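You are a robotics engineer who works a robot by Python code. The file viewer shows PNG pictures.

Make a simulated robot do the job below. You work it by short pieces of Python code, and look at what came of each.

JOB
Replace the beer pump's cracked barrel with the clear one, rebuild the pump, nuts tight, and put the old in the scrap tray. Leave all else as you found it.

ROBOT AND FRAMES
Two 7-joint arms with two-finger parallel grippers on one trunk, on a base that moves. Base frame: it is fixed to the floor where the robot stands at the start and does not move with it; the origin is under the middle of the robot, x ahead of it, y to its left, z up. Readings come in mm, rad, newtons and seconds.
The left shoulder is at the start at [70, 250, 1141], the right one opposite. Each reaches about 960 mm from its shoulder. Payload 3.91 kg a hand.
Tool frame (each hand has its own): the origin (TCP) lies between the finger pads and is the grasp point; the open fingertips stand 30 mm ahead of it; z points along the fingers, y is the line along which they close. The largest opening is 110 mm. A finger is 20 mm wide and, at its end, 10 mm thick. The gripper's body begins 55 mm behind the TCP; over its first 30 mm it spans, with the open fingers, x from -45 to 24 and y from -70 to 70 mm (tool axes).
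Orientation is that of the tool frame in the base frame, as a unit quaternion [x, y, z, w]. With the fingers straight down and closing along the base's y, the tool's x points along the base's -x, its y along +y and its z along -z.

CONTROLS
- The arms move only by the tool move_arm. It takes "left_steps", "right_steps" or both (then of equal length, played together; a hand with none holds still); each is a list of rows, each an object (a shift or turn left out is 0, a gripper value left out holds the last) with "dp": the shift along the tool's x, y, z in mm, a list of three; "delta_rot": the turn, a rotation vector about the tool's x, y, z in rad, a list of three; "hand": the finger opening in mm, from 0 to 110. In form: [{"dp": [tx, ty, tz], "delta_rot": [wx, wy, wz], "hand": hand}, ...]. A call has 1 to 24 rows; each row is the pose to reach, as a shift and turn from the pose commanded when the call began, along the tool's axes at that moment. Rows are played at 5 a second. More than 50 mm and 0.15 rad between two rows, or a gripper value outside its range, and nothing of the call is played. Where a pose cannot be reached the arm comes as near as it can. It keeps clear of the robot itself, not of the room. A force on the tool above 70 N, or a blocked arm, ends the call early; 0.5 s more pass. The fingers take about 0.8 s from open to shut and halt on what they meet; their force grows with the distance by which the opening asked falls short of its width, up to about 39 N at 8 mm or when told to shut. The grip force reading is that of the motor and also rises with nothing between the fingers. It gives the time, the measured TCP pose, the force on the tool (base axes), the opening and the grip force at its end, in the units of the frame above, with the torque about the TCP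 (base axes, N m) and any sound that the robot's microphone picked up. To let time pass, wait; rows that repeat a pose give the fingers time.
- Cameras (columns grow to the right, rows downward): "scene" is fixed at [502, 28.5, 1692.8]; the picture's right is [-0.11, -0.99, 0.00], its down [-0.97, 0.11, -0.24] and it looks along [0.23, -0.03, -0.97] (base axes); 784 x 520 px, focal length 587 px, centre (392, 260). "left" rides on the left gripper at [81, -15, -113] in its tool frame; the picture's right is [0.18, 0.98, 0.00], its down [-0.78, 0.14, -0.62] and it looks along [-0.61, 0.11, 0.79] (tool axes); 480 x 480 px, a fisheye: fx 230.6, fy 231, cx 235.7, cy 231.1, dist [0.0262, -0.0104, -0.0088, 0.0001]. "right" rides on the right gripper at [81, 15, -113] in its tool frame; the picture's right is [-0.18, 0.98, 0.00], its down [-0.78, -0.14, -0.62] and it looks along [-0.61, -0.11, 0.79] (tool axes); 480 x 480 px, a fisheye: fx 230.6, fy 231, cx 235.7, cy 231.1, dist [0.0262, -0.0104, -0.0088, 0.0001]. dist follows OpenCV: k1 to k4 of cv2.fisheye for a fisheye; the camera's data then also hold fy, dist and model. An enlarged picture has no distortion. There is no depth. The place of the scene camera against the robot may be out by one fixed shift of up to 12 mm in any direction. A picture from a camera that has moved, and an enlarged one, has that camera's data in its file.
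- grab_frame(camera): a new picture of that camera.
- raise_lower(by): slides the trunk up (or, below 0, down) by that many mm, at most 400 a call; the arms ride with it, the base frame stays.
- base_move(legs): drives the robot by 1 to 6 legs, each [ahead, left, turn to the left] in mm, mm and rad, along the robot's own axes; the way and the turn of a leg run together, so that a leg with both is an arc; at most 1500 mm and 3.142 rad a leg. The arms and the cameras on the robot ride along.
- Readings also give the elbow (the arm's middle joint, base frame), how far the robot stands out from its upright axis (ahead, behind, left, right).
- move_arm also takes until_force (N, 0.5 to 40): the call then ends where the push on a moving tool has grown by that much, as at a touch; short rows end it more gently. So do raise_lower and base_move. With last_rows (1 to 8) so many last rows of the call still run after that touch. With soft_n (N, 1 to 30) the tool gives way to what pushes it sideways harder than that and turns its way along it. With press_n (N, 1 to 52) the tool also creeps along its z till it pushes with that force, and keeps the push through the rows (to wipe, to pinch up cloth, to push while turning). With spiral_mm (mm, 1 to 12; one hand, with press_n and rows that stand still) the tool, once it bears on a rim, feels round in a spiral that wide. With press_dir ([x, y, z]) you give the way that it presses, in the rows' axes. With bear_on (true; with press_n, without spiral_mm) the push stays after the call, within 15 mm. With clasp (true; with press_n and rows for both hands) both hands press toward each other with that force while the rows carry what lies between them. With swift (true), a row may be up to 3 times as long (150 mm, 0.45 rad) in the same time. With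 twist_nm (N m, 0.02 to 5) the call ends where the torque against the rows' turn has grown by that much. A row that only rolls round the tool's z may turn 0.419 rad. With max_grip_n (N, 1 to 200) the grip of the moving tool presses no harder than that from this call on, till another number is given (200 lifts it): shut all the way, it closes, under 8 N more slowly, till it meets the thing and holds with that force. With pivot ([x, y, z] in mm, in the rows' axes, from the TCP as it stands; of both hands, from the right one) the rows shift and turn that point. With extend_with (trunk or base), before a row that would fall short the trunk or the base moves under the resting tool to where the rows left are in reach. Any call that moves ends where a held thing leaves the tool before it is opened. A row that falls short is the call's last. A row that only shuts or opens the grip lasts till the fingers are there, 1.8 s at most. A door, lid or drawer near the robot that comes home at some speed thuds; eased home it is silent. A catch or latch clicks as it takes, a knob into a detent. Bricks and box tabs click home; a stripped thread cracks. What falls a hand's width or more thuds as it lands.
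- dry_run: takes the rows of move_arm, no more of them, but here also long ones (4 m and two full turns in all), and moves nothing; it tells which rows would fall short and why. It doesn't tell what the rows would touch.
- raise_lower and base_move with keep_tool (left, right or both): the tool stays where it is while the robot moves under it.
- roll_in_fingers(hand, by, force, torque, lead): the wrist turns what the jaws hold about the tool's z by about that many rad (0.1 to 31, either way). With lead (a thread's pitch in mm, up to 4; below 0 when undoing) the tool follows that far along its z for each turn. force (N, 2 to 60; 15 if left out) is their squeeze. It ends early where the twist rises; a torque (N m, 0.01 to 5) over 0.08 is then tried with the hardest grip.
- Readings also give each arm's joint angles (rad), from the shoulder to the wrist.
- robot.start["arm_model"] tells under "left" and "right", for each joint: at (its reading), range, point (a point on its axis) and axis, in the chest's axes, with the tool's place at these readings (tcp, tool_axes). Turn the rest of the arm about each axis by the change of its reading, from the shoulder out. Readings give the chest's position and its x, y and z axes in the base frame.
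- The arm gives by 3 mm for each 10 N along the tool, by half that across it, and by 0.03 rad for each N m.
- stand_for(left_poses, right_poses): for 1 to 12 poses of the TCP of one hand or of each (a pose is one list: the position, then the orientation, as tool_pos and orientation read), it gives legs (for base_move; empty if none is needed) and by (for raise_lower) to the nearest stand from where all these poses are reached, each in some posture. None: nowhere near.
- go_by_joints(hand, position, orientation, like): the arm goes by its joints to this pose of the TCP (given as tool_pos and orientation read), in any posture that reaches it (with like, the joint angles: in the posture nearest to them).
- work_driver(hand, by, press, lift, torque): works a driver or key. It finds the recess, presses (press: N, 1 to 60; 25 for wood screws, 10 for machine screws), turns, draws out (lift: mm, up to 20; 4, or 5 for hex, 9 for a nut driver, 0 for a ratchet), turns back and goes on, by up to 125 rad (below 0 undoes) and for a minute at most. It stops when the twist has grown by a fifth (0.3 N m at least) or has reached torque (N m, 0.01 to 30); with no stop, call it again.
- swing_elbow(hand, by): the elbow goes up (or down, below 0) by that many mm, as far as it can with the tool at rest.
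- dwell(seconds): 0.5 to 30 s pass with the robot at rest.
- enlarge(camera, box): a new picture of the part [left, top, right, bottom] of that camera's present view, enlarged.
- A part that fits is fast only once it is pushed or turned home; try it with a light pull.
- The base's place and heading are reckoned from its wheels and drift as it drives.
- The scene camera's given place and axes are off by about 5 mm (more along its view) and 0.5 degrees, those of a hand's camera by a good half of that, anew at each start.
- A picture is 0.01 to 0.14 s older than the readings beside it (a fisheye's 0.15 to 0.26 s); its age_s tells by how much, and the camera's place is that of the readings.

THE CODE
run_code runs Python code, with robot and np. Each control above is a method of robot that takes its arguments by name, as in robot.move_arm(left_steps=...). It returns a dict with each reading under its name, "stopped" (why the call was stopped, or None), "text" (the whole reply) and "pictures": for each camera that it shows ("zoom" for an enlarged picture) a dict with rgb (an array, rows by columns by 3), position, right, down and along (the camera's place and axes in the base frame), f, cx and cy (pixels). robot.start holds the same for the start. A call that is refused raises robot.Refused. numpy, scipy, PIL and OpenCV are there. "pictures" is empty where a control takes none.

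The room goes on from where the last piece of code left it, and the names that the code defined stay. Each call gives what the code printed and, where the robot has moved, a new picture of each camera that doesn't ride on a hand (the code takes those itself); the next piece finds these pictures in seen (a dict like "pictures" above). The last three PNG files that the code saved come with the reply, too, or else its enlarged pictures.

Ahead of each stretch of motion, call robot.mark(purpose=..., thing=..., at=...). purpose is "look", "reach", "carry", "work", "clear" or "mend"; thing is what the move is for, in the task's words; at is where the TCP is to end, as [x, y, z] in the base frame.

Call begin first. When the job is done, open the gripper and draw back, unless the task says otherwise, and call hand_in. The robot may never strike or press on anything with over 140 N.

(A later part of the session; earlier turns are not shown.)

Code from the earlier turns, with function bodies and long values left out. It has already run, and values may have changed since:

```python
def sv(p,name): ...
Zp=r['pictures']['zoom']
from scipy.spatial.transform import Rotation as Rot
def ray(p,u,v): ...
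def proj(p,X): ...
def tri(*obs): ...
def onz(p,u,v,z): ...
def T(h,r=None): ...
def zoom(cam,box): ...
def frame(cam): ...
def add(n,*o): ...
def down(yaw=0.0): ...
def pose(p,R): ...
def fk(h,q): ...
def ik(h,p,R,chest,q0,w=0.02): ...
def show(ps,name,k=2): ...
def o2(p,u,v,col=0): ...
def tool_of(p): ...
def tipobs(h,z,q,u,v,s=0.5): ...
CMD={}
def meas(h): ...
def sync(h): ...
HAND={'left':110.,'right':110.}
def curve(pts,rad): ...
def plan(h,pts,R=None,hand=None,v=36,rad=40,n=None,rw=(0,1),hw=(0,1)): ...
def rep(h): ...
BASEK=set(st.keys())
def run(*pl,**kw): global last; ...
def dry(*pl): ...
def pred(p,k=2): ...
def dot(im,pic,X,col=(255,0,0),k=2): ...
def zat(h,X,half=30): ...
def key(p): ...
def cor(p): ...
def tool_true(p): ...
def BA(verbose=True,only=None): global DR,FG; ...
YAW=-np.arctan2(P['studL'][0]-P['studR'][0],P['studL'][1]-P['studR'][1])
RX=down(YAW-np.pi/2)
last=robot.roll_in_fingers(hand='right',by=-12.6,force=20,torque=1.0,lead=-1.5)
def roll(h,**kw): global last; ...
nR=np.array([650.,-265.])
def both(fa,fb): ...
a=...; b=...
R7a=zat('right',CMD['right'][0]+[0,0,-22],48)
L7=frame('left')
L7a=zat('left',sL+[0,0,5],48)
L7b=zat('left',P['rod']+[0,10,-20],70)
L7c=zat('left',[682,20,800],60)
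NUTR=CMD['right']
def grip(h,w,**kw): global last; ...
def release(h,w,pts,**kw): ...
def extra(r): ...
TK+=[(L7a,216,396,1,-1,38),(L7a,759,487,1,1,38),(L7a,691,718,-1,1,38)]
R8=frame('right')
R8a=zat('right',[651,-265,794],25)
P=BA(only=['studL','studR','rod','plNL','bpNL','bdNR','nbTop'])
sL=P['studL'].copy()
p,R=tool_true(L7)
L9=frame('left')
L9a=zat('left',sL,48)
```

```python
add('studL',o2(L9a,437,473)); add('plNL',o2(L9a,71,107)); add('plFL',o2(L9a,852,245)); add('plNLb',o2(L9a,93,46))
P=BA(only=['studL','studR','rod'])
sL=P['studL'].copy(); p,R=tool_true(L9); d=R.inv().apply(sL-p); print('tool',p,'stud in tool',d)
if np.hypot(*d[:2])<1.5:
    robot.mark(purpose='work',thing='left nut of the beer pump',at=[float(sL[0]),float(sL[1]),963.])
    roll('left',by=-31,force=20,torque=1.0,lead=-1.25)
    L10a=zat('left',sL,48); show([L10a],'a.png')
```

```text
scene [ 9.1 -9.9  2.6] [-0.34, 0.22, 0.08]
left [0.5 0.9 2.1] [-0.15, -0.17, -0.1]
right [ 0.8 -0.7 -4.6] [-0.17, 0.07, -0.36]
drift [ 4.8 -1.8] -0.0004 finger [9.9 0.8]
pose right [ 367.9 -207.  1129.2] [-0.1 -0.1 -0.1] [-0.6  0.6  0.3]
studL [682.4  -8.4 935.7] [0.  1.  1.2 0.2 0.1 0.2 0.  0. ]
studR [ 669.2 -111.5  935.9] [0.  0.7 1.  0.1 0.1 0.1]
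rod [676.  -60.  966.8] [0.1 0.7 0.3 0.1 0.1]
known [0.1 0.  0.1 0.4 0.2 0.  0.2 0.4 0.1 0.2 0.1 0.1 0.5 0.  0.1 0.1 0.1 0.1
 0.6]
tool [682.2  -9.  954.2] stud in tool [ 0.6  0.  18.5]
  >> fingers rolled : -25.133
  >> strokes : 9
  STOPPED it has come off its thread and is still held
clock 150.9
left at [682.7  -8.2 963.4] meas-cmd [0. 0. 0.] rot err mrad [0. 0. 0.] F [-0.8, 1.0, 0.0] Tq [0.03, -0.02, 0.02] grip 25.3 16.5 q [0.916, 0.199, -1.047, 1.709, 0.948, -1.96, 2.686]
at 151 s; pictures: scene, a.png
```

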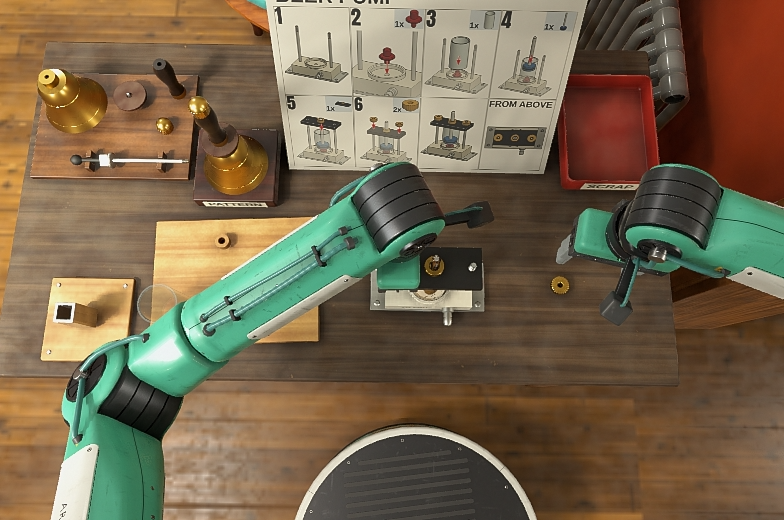

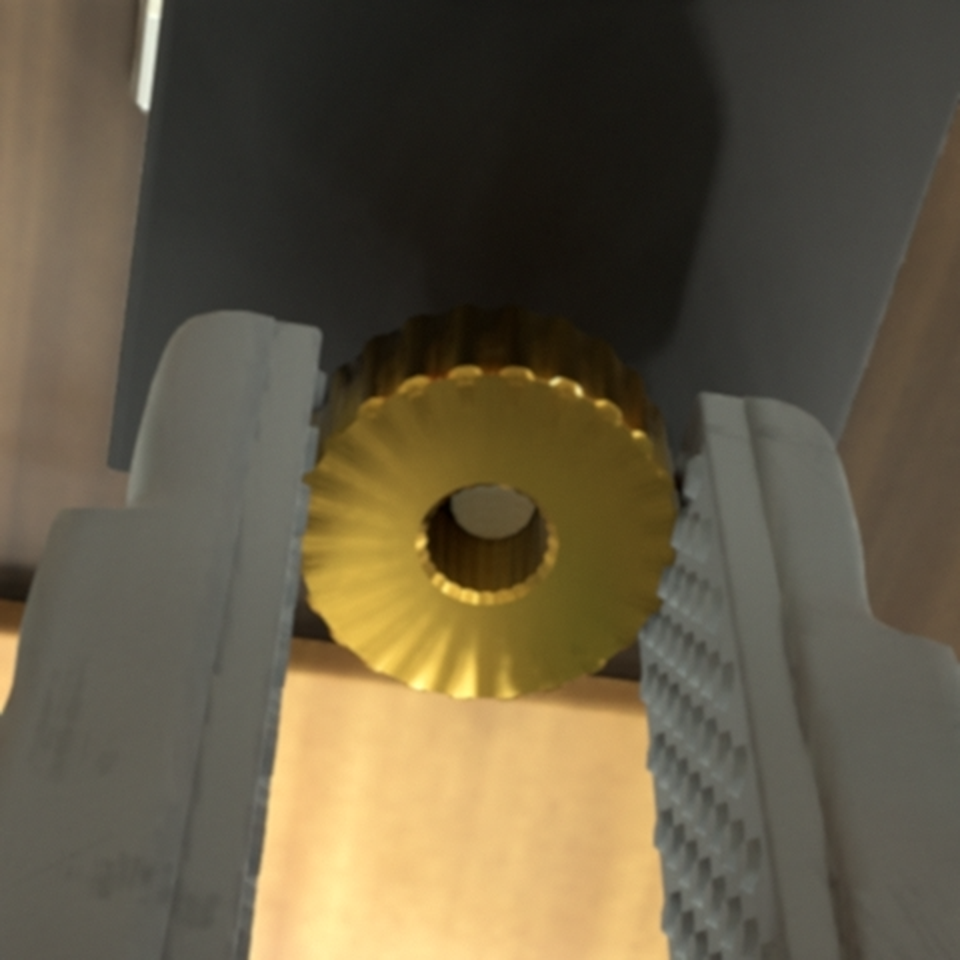

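```python
add('studL',o2(L10a,493,504))
NUTL_OFF=CMD['left']; p0=CMD['left'][0]
nL=np.array([640.,145.]); RNL=down(YAW)
robot.mark(purpose='carry',thing='left nut of the beer pump',at=[640.,145.,825.])
run(plan('left',[p0+[0,0,18]],v=8),until_force=10)
if not last['stopped']:
    run(plan('left',[[nL[0],nL[1],992],[nL[0],nL[1],833]],RNL,rad=70,rw=(0.03,0.97)))
    run(plan('left',[[nL[0],nL[1],819]],v=2.6),until_force=3)
L11=frame('left'); L11a=zat('left',CMD['left'][0]+[0,0,-22],48); show([L11,L11a],'a.png')
```

```text
left at [681.9  -6.9 980.9] meas-cmd [-0.7  1.3 -0.5] rot err mrad [1.  0.8 0.3] F [0.4, -0.2, -0.9] Tq [-0.01, 0.04, 0.0] grip 25.2 37.9 q [1.023, 0.237, -1.133, 1.724, 1.072, -1.909, 2.756]
left at [641.4 145.5 832.6] meas-cmd [ 1.4  0.5 -0.4] rot err mrad [ 1.  -5.5  4.6] F [-0.1, -1.0, 0.0] Tq [0.02, 0.01, -0.01] grip 25.2 37.9 q [0.963, 0.672, -1.463, 1.881, 1.028, -1.454, 1.093]
  STOPPED stopped in row 6 (left hand): the force on the tool changed by as much as was asked; the commanded pose now lies on the row's line, as far along as the tool got
left at [641.  145.2 825.8] meas-cmd [0. 0. 0.] rot err mrad [0. 0. 0.] F [0.4, 0.3, -0.3] Tq [-0.01, 0.02, 0.0] grip 25.2 37.5 q [0.955, 0.668, -1.466, 1.869, 1.018, -1.443, 1.089]
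at 158 s; pictures: scene, a.png
```

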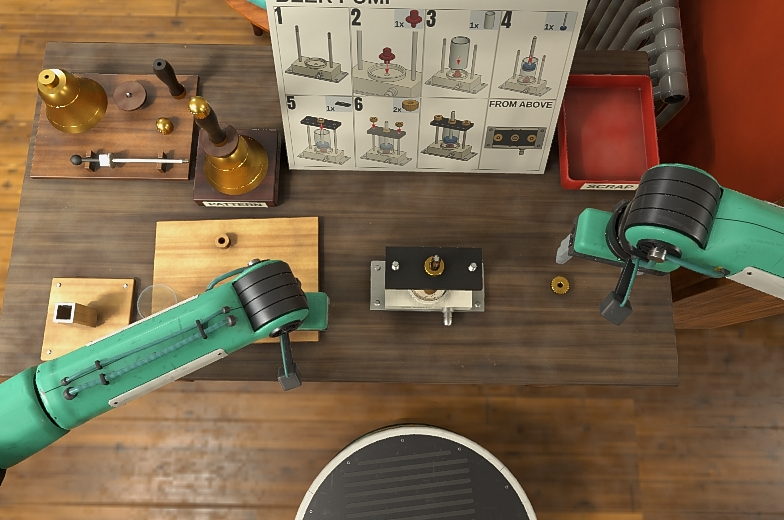

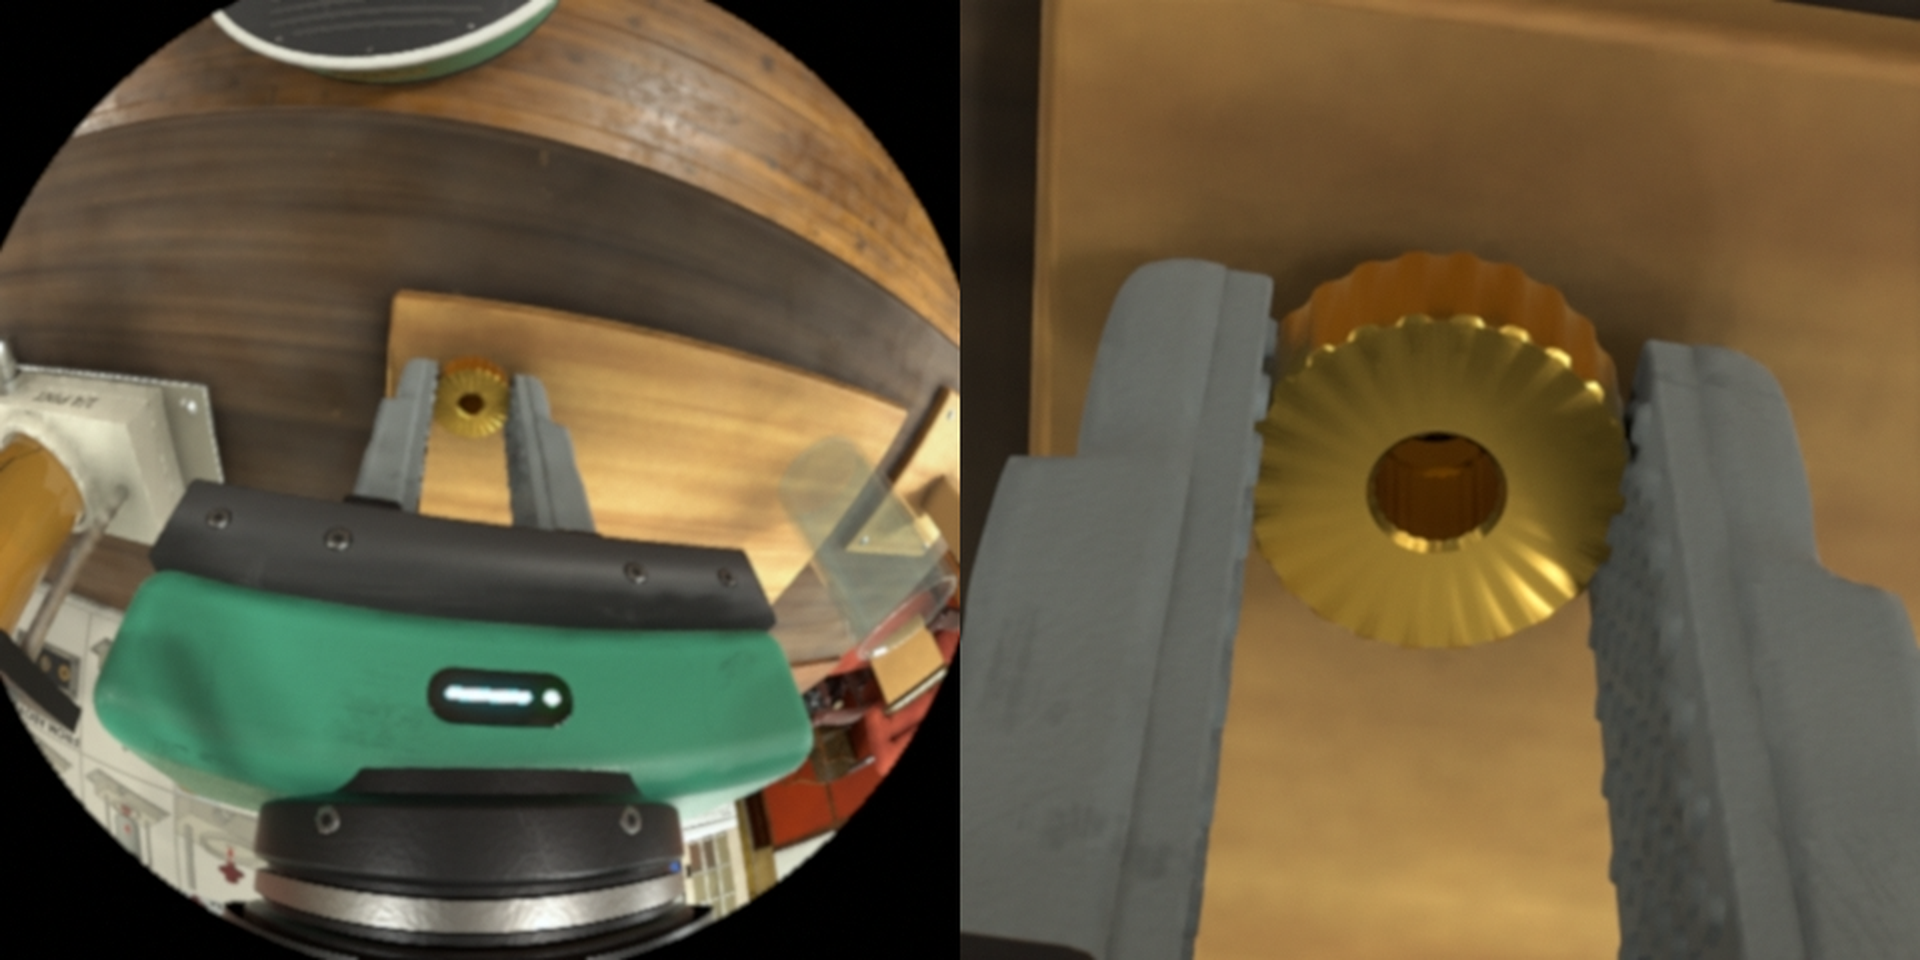

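```python
NUTL=CMD['left']
L11b=zat('left',[676,325,836],55); L11c=zat('left',[660,0,820],55)
Zp2=zoom('scene',[362,238,496,330]); sv(Zp2,'c.png')
C=(P['studL']+P['studR'])/2; print(C)
robot.mark(purpose='reach',thing='top plate of the beer pump',at=[float(C[0]),float(C[1]),938.])
pl=release('left',42,[[NUTL[0][0],NUTL[0][1],1010],[C[0],C[1],1010],[C[0],C[1],950]],R=RX,hand=76,hw=(0.15,0.6),rad=[90,45],rw=(0.08,0.85),v=40)
print(len(pl['rows'])); run(pl)
L12=frame('left'); L12a=zat('left',[C[0],C[1],925],90); L12b=zat('left',sL,50); show([L12a,L12b],'a.png'); print(pred(L12a)); print(pred(L12b))
R12=zat('right',[672,-85,920],50); show([R12,L11b],'b.png'); print(pred(R12))
```

```text
[675.8 -59.9 935.8]
22
left at [674.4 -60.5 949.9] meas-cmd [-1.4 -0.6 -0.1] rot err mrad [-2.5  2.3 -1.9] F [-0.7, 0.3, 0.6] Tq [-0.01, -0.01, 0.0] grip 76.2 0.1 q [1.267, 0.19, -1.518, 1.637, 1.272, -1.58, -0.262]
{'studL': [564.0, 160.0], 'studR': [422.0, 813.0], 'rod': [480.0, 699.0], 'plNR': [265.0, 772.0], 'plFL': [816.0, 47.0], 'bpNR': [297.0, 512.0], 'scNR': [335.0, 491.0], 'trNL': [811.0, 957.0], 'scFR': [519.0, 526.0], 'blkNR': [294.0, 495.0]}
{'studL': [452.0, 552.0], 'plNL': [85.0, 205.0], 'plFL': [853.0, 371.0], 'plNLb': [103.0, 191.0], 'scFL': [633.0, 95.0], 'blkNL': [109.0, 118.0]}
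{'studL': [934.0, 612.0], 'studR': [381.0, 819.0], 'rod': [817.0, 733.0], 'plNR': [288.0, 717.0], 'plFL': [808.0, 729.0], 'bpNL': [507.0, 487.0], 'bpNR': [45.0, 709.0], 'scNL': [477.0, 537.0], 'scNR': [71.0, 725.0], 'bdNR': [913.0, 84.0], 'bdFR': [628.0, 797.0], 'plNLb': [908.0, 437.0], 'scFL': [435.0, 702.0], 'scFR': [85.0, 846.0], 'blkNL': [509.0, 507.0], 'blkNR': [123.0, 688.0]}
at 163 s; pictures: scene, c.png, a.png, b.png
```

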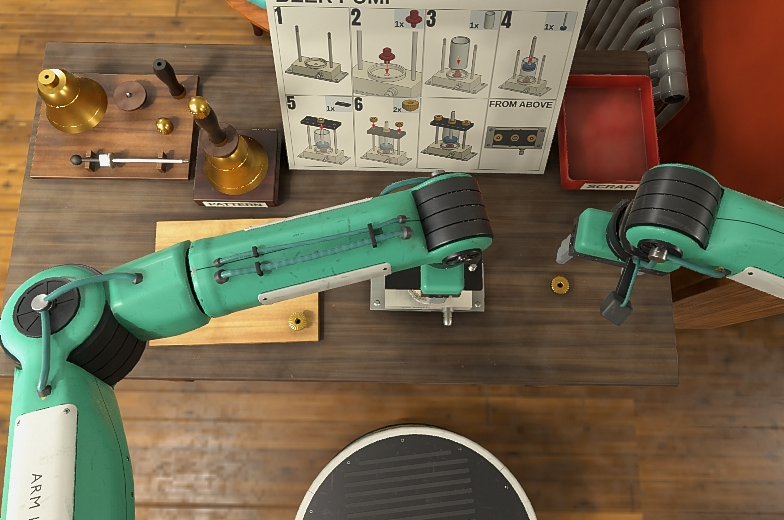

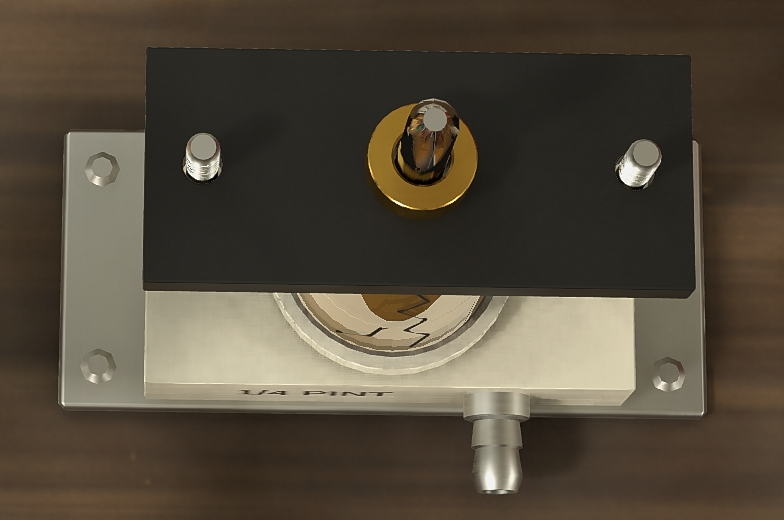

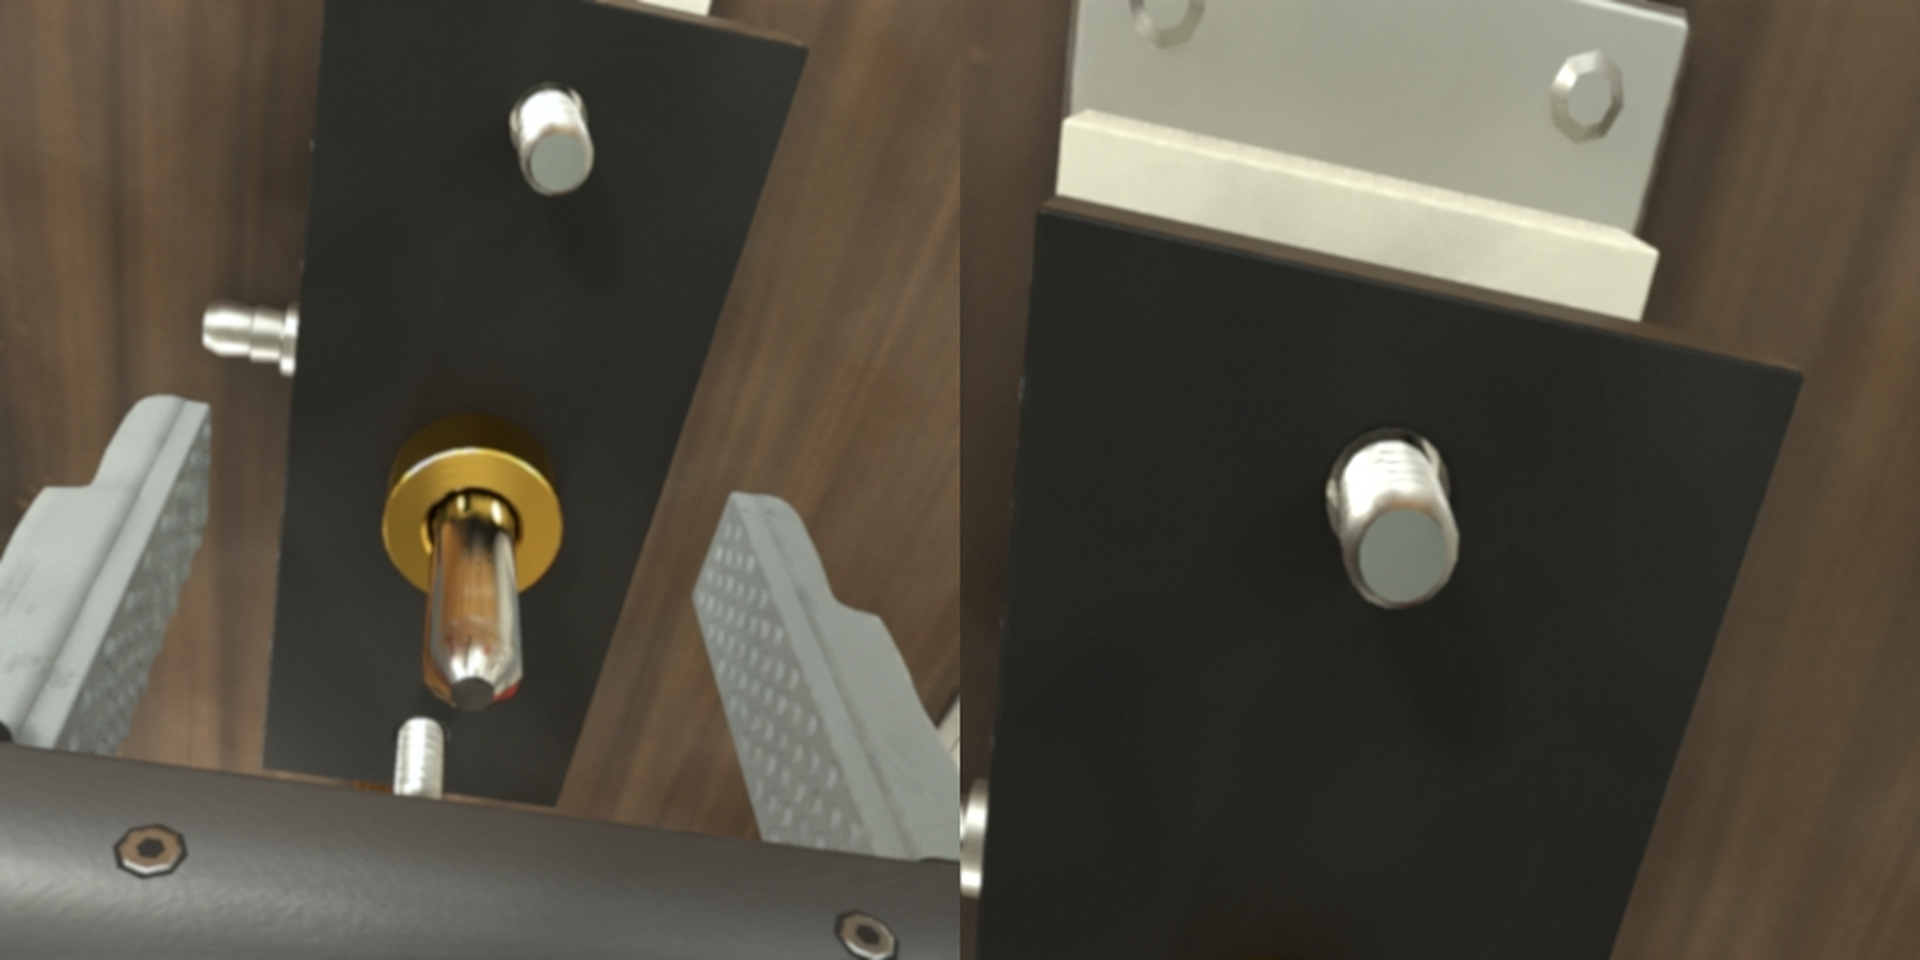

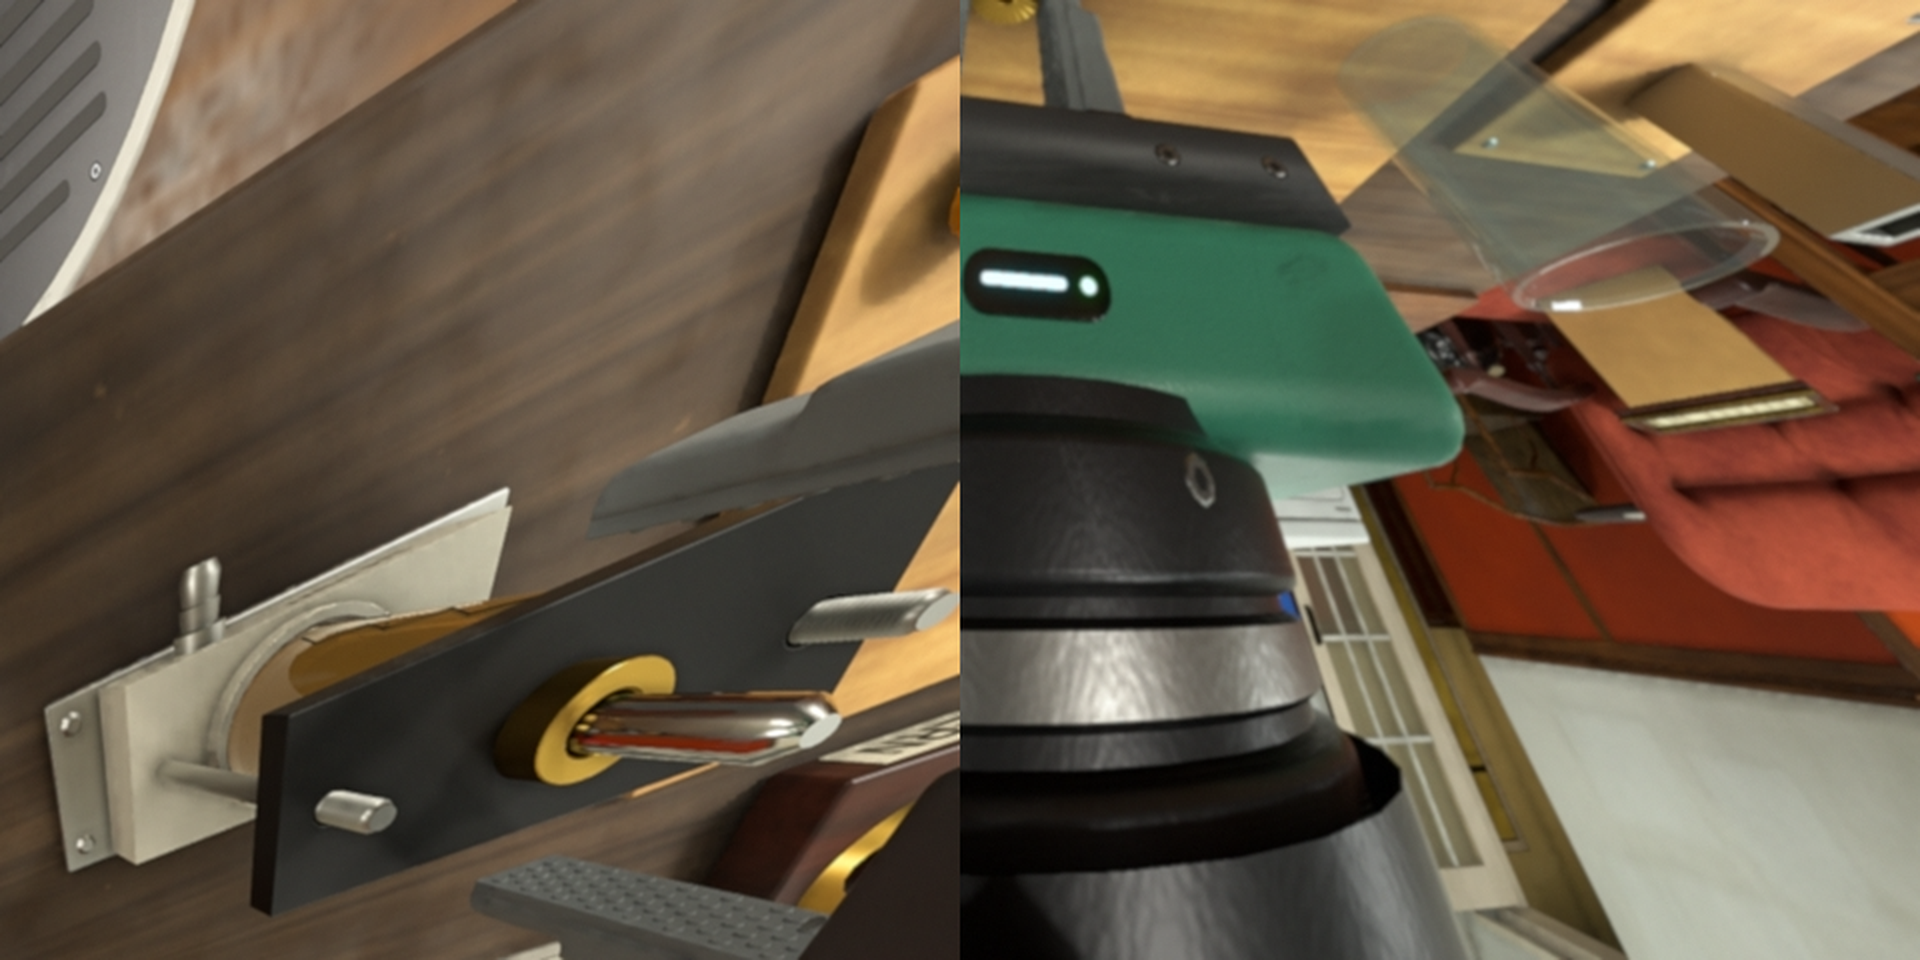

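```python
add('studL',o2(L12b,1402,555,1),o2(R12,935,610)); add('rod',o2(L12a,473,694),o2(R12,820,731)); add('studR',o2(R12,380,817))
add('plNL',o2(L12b,1037,209,1)); add('plFL',o2(L12b,1804,376,1)); add('plNR',o2(L12a,263,767),o2(R12,289,715))
add('scFL',o2(L12b,1587,97,1)); add('blkNL',o2(L12b,1063,121,1),o2(R12,511,507)); add('bpNL',o2(R12,509,487)); add('bpNR',o2(R12,46,708)); add('scFR',o2(R12,86,844)); add('blkNR',o2(R12,124,686))
add('plFR',o2(R12,272,916),(Zp,691,56))
TK+=[(L12a,210,405,1,-1,76.2),(L12a,731,490,1,1,76.2),(L12a,692,598,-1,1,76.2)]
P=BA(only=['studL','studR','rod','plNL','plNR','plFL','plFR','plNLb','blkNL'])
C=(P['studL']+P['studR'])/2; PC=(P['plNL']+P['plFL']+P['plNR']+P['plFR'])/4
p,R=tool_true(L12); print('tool',p,'C',C,'PC',PC)
for n in('studL','studR','rod','plNL','plNR','plFL','plFR'): print(n,R.inv().apply(P[n]-p))
YAW=-np.arctan2(P['studL'][0]-P['studR'][0],P['studL'][1]-P['studR'][1]); RX=down(YAW-np.pi/2); print(np.degrees(YAW),1000*(R*RX.inv()).as_rotvec())
CMD['left']=(p,R)
run(plan('left',[[C[0],C[1],938]],RX,hand=66,v=8))
grip('left',0)
L13=frame('left'); L13a=zat('left',[C[0],C[1],925],90); R13=zat('right',[672,-85,920],50); show([L13a,R13],'a.png')
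```

```text
scene [ 9.1 -9.6  2.7] [-0.33, 0.23, 0.1]
left [0.6 0.8 2. ] [-0.17, -0.17, -0.09]
right [ 0.8 -0.7 -4.6] [-0.18, 0.07, -0.36]
drift [ 4.7 -1.6] -0.0005 finger [9.9 0.8]
pose right [ 367.9 -207.  1129.2] [-0.1 -0.  -0.1] [-0.6  0.7  0.3]
studL [682.2  -8.4 935.7] [0.  1.  1.2 0.1 0.1 0.1 0.  0.  0.  0.1 0.2]
studR [ 669.  -111.5  935.8] [0.1 0.7 1.  0.1 0.1 0.1 0.4]
rod [675.8 -59.9 966.6] [0.2 0.7 0.2 0.2 0.1 0.2 0.2]
plNR [ 639.  -121.2  917.1] [0.4 1.1 0.6 0.2 0.2 0.4 0.1]
plNL [655.6   8.8 917.1] [0.3 0.9 1.1 0.3 0.1 0.1 0.2 0.1 0. ]
plFL [712.4   1.4 917.3] [0.2 2.1 0.8 0.6 0.2 0.1 0.  0.2 0.2]
plNLb [655.8   9.  906. ] [1.  0.  0.1 0.1]
blkNL [647.6  10.  813.1] [0.9 0.1 0.1 0.2 0.  0.1 0.6]
plFR [ 695.2 -128.7  918.1] [0.1 0. ]
known [0.1 0.  0.1 0.4 0.2 0.  0.2 0.4 0.1 0.2 0.1 0.1 0.5 0.  0.1 0.1 0.1 0.1
 0.6 0.2 0.2 0.1]
tool [674.7 -60.9 950.4] C [675.6 -59.9 935.8] PC [675.5 -59.9 917.4]
studL [53.1  0.7 14.5]
studR [-50.8   0.9  14.8]
rod [  1.1   0.9 -16.2]
plNL [ 66.8 -27.9  33.1]
plNR [-64.3 -27.6  33.6]
plFL [66.8 29.3 32.8]
plFR [-64.5  29.2  32.5]
-7.321977966083121 [-3.3  2.5 -2. ]
left at [675.6 -58.3 937.3] meas-cmd [ 0.   1.6 -0.7] rot err mrad [-0.6  4.7 -1.6] F [-0.7, 0.4, -0.5] Tq [-0.04, -0.02, 0.03] grip 66.2 0.0 q [1.251, 0.192, -1.529, 1.627, 1.258, -1.566, -0.271]
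  >> left_mean force : [-0.23, 0.25, 0.08]
  >> right_mean force : [-0.08, 0.09, 0.08]
left at [675.3 -58.3 937.5] meas-cmd [-0.3  1.6 -0.5] rot err mrad [ 1.5  4.5 -1.3] F [-1.2, 1.0, 0.0] Tq [-0.05, 0.02, -0.02] grip 58.0 39.2 q [1.253, 0.19, -1.531, 1.625, 1.258, -1.567, -0.271]
at 165 s; pictures: scene, a.png
```

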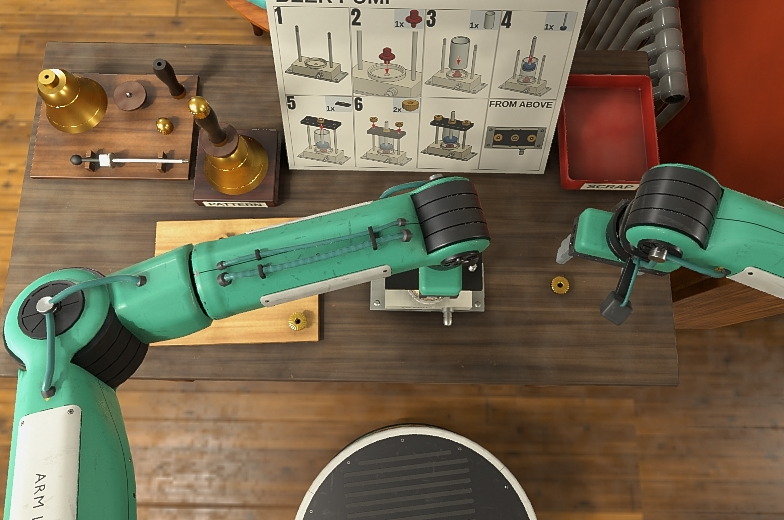

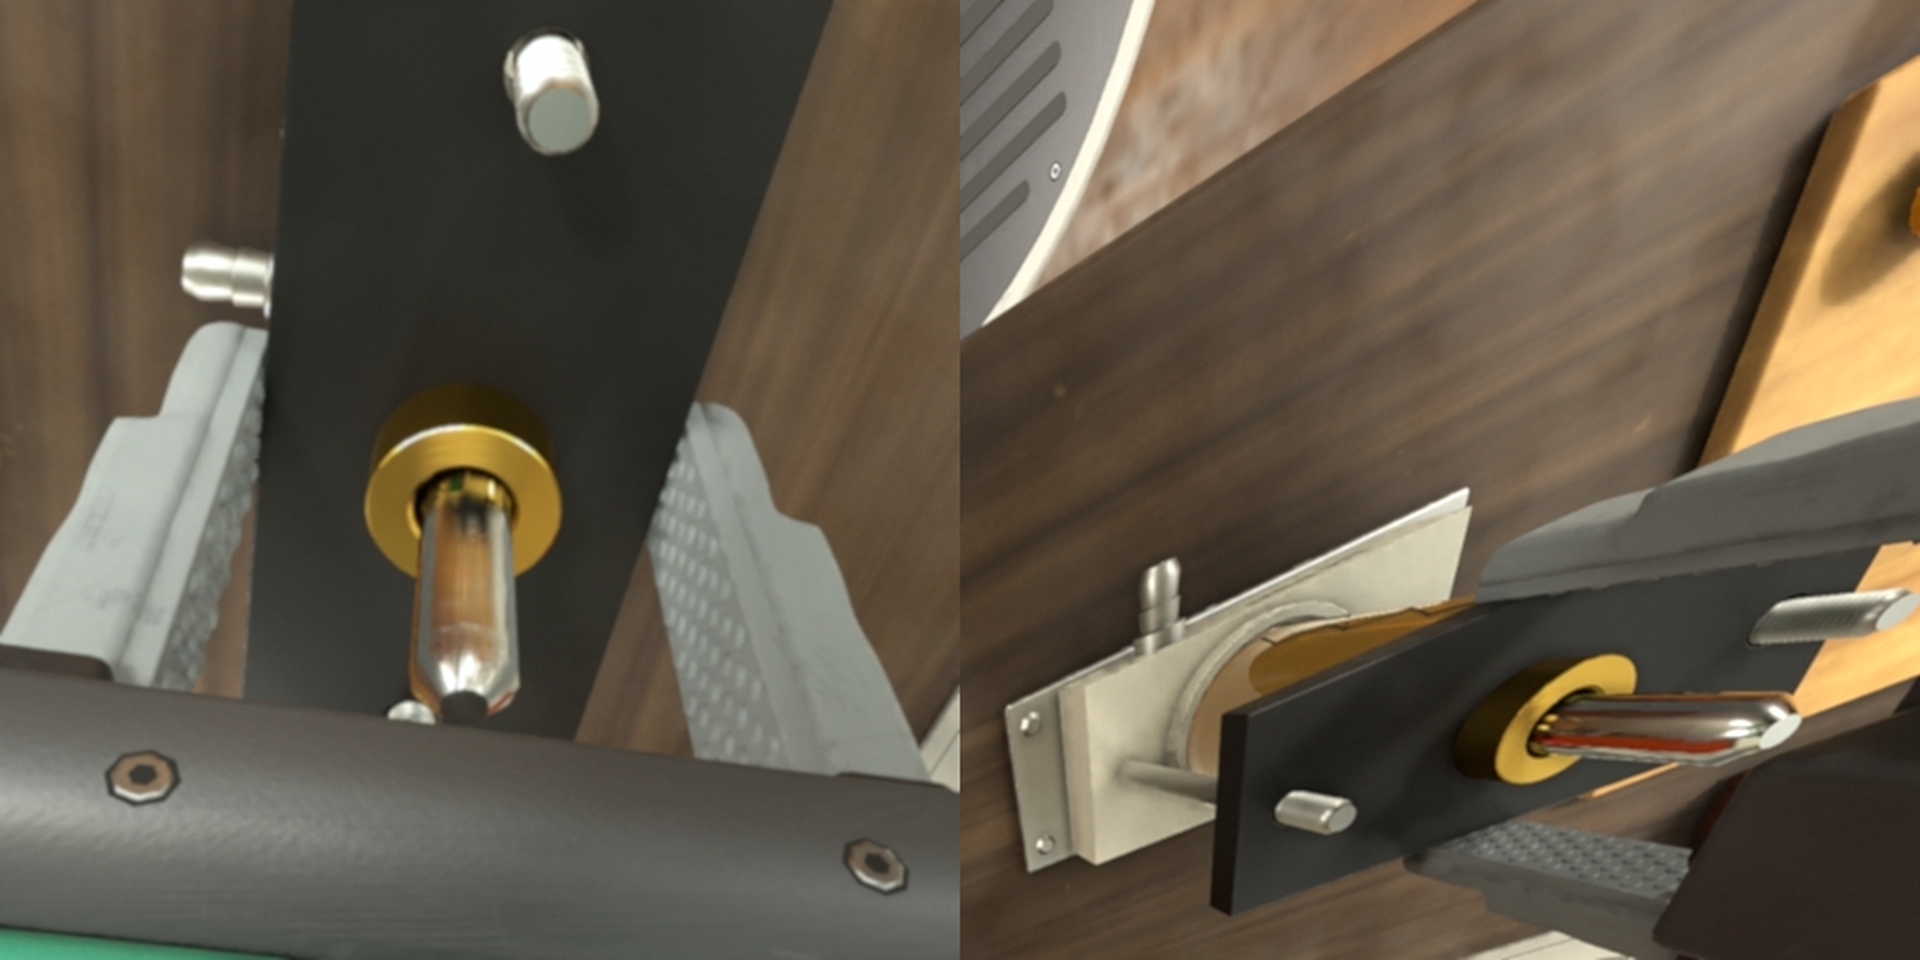

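```python
REFBOX=[170,70,330,230]
PLREF=zoom('left',REFBOX); PLREF2=zoom('left',[195,165,275,245]); PLATE_ON=CMD['left']
pP=np.array([703.,200.])
robot.mark(purpose='carry',thing='top plate of the beer pump',at=[703.,200.,822.])
run(plan('left',[CMD['left'][0]+[0,0,78]],v=12),until_force=12)
L14=frame('left'); PLREF3=zoom('left',REFBOX); R14=frame('right'); R14a=zat('right',[672,-85,920],50); show([PLREF,PLREF3],'a.png'); show([R14,R14a],'b.png')
```

```text
left at [ 675.7  -59.5 1015.9] meas-cmd [ 0.1  0.4 -0.1] rot err mrad [ 2.8  1.8 -2. ] F [0.4, -0.4, -1.2] Tq [0.04, -0.02, -0.02] grip 58.0 38.9 q [1.353, 0.192, -1.454, 1.674, 1.363, -1.665, -0.241]
at 168 s; pictures: scene, a.png, b.png
```

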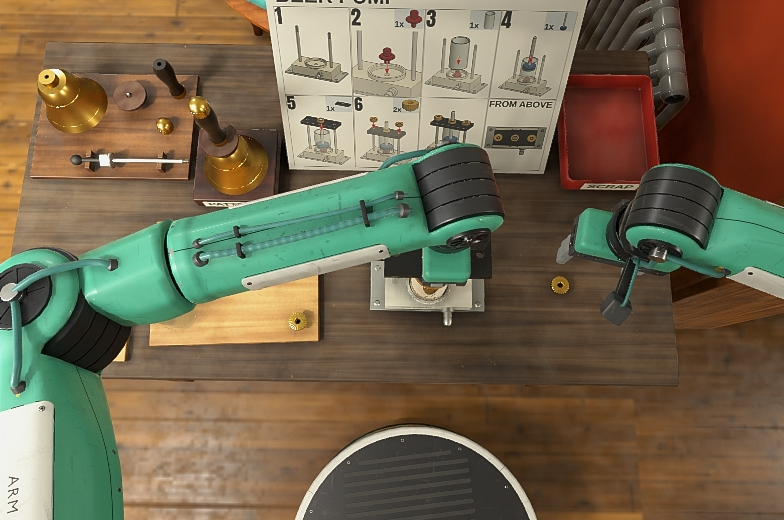

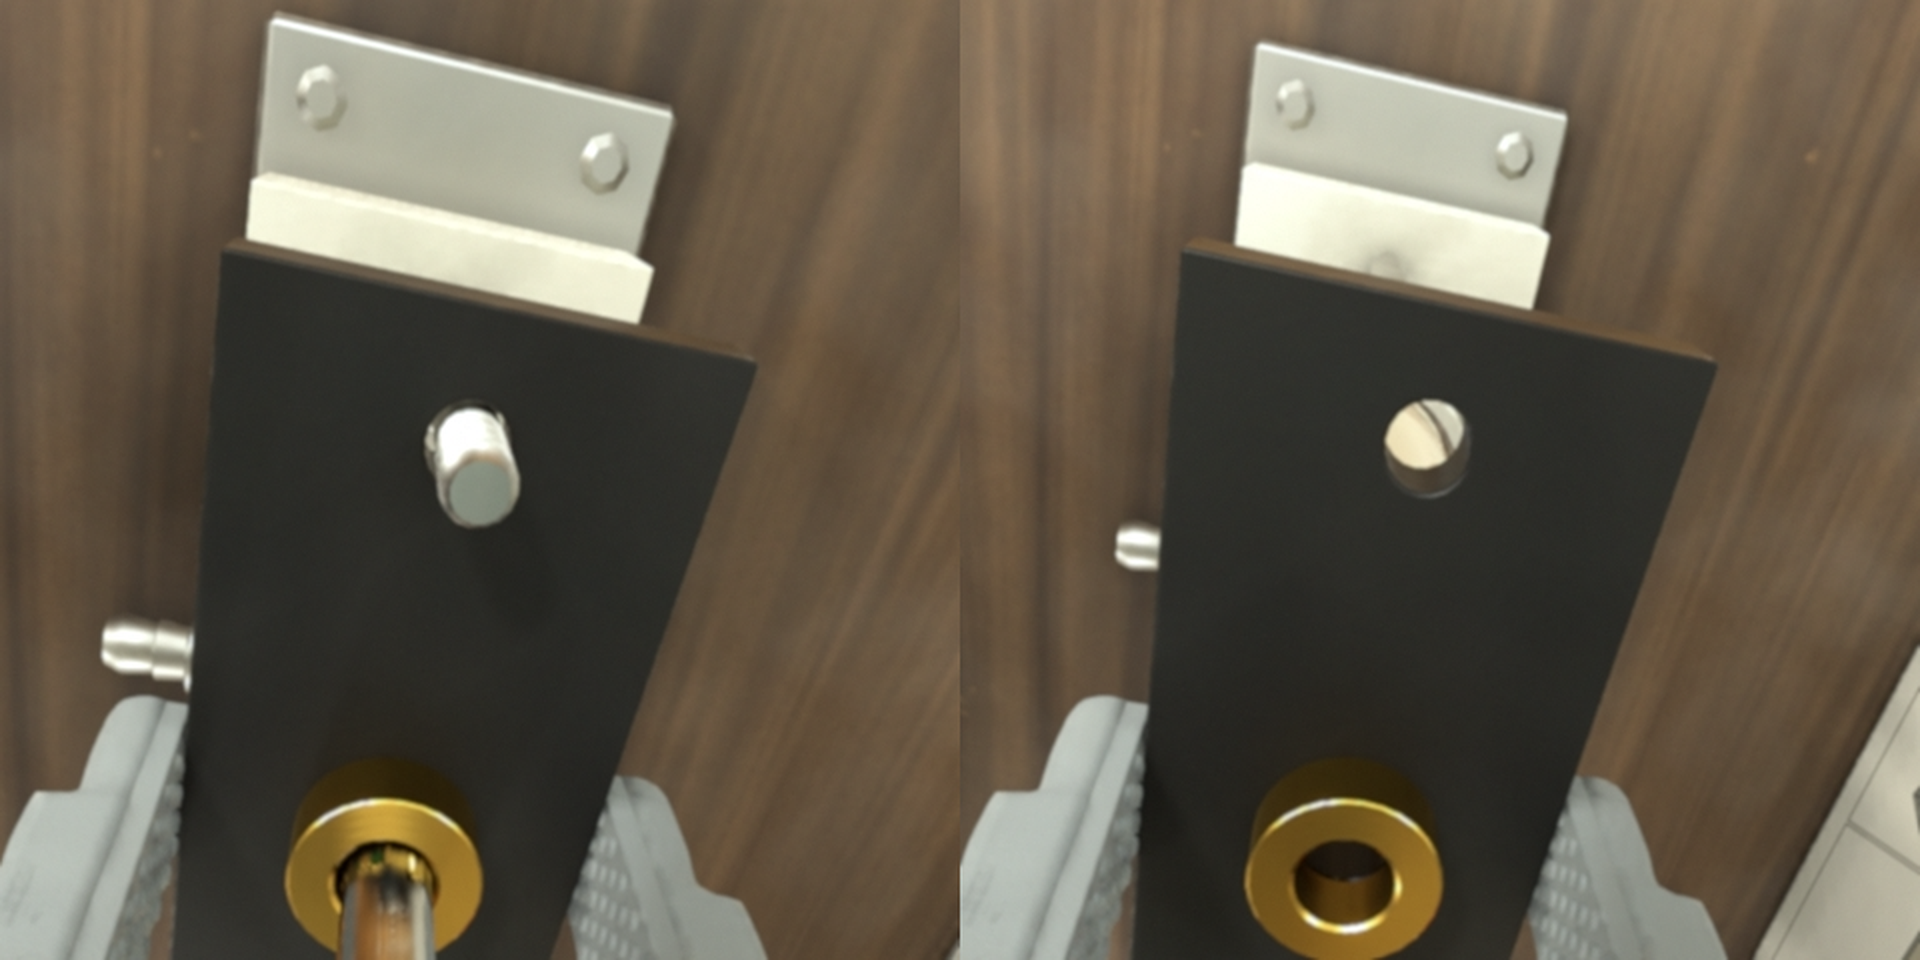

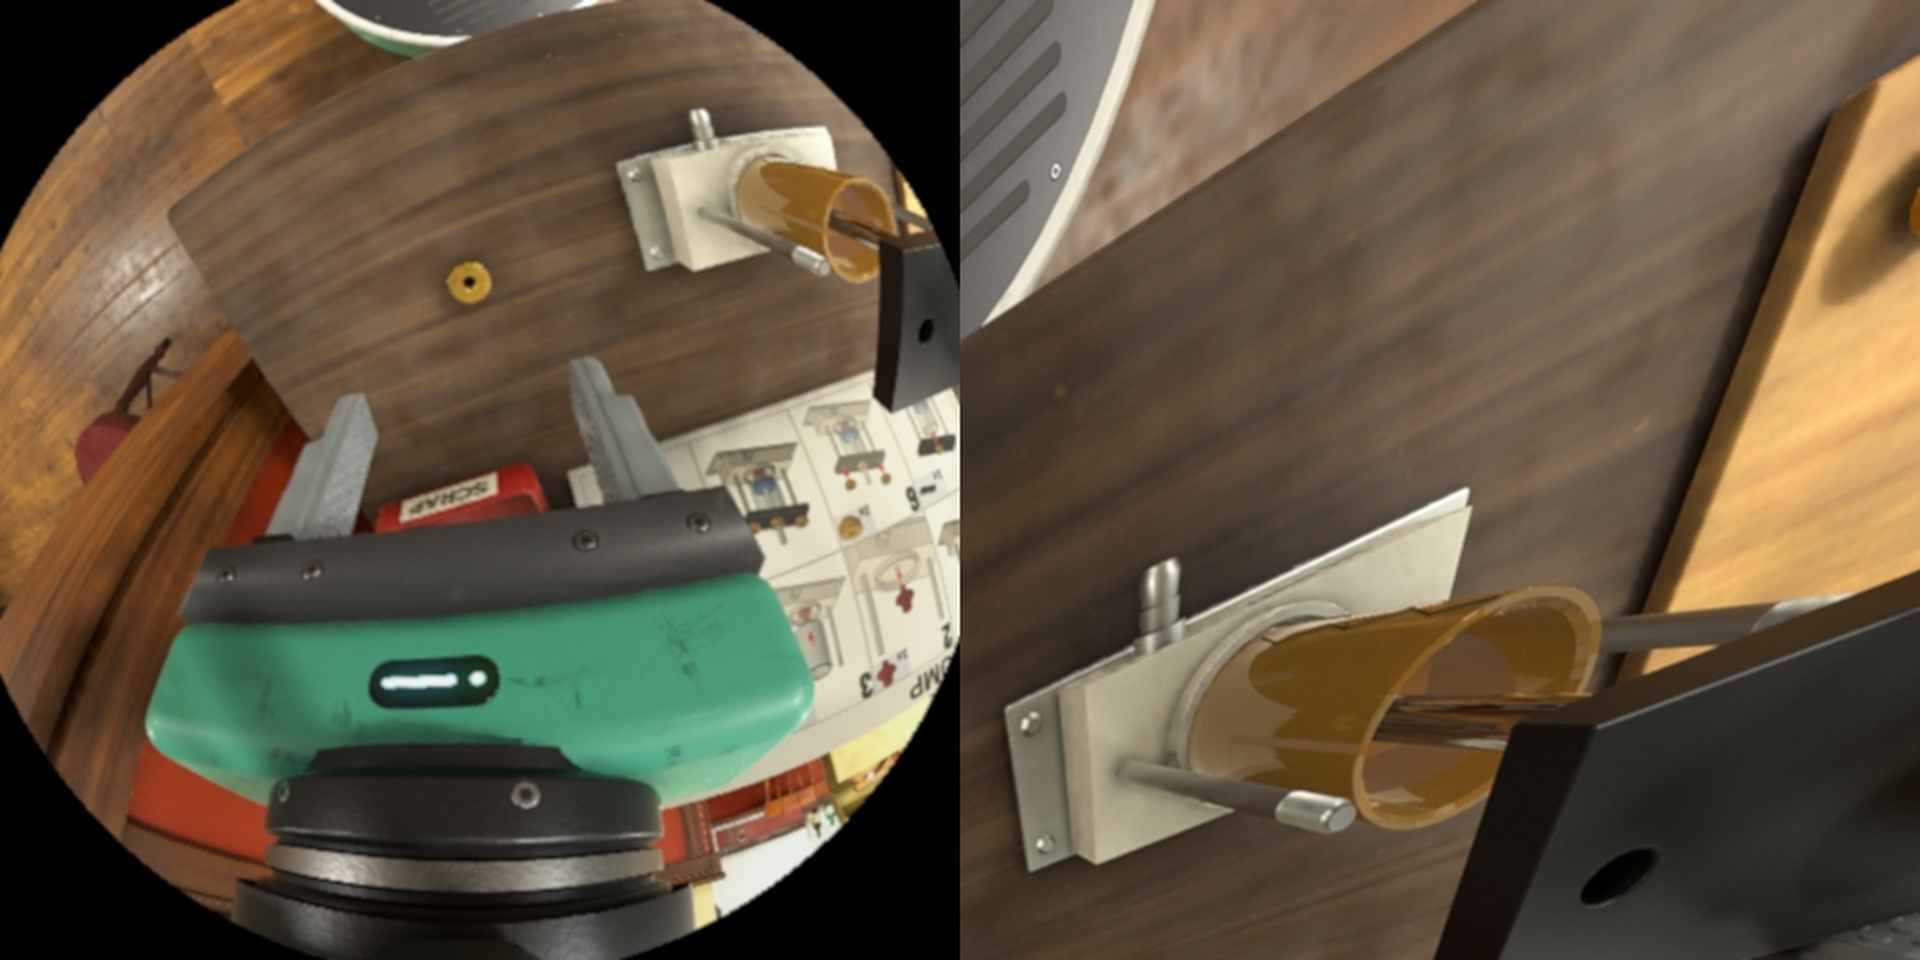

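```python
run(plan('left',[[pP[0],pP[1],1016],[pP[0],pP[1],831]],rad=90))
run(plan('left',[[pP[0],pP[1],816]],v=2.6),until_force=3)
L15=frame('left'); L15a=zoom('left',REFBOX); show([L15,L15a],'a.png')
Zp3=zoom('scene',[385,238,483,303]); show([Zp3],'b.png'); print(pred(Zp3))
R15=zat('right',[672,-85,920],50); L15b=zat('left',[676,325,882],70); show([R15,L15b],'c.png'); print(pred(R15))
```

```text
left at [703.2 200.7 831. ] meas-cmd [0.2 0.7 0. ] rot err mrad [ 0.3  2.7 -2.5] F [-0.1, 0.3, -1.4] Tq [-0.03, -0.02, 0.01] grip 58.0 39.0 q [1.091, 0.724, -1.548, 1.716, 1.164, -1.337, -0.663]
  STOPPED stopped in row 8 (left hand): the force on the tool changed by as much as was asked; the commanded pose now lies on the row's line, as far along as the tool got
left at [704.  200.5 821.6] meas-cmd [0. 0. 0.] rot err mrad [0. 0. 0.] F [0.0, -0.4, -0.1] Tq [-0.05, 0.05, -0.01] grip 58.0 38.9 q [1.077, 0.716, -1.55, 1.696, 1.155, -1.323, -0.67]
{'studL': [167.0, 416.0], 'rod': [824.0, 336.0], 'plFL': [10.0, 134.0]}
{'studL': [931.0, 613.0], 'studR': [377.0, 819.0], 'rod': [812.0, 733.0], 'plNR': [285.0, 717.0], 'plFL': [805.0, 730.0], 'bpNL': [507.0, 486.0], 'bpNR': [44.0, 708.0], 'scNL': [477.0, 536.0], 'scNR': [70.0, 724.0], 'bdNR': [916.0, 80.0], 'bdFR': [628.0, 797.0], 'plNLb': [906.0, 437.0], 'scFL': [435.0, 701.0], 'scFR': [84.0, 845.0], 'blkNL': [509.0, 506.0], 'blkNR': [122.0, 687.0], 'plFR': [268.0, 916.0]}
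at 175 s; pictures: scene, a.png, b.png, c.png
```

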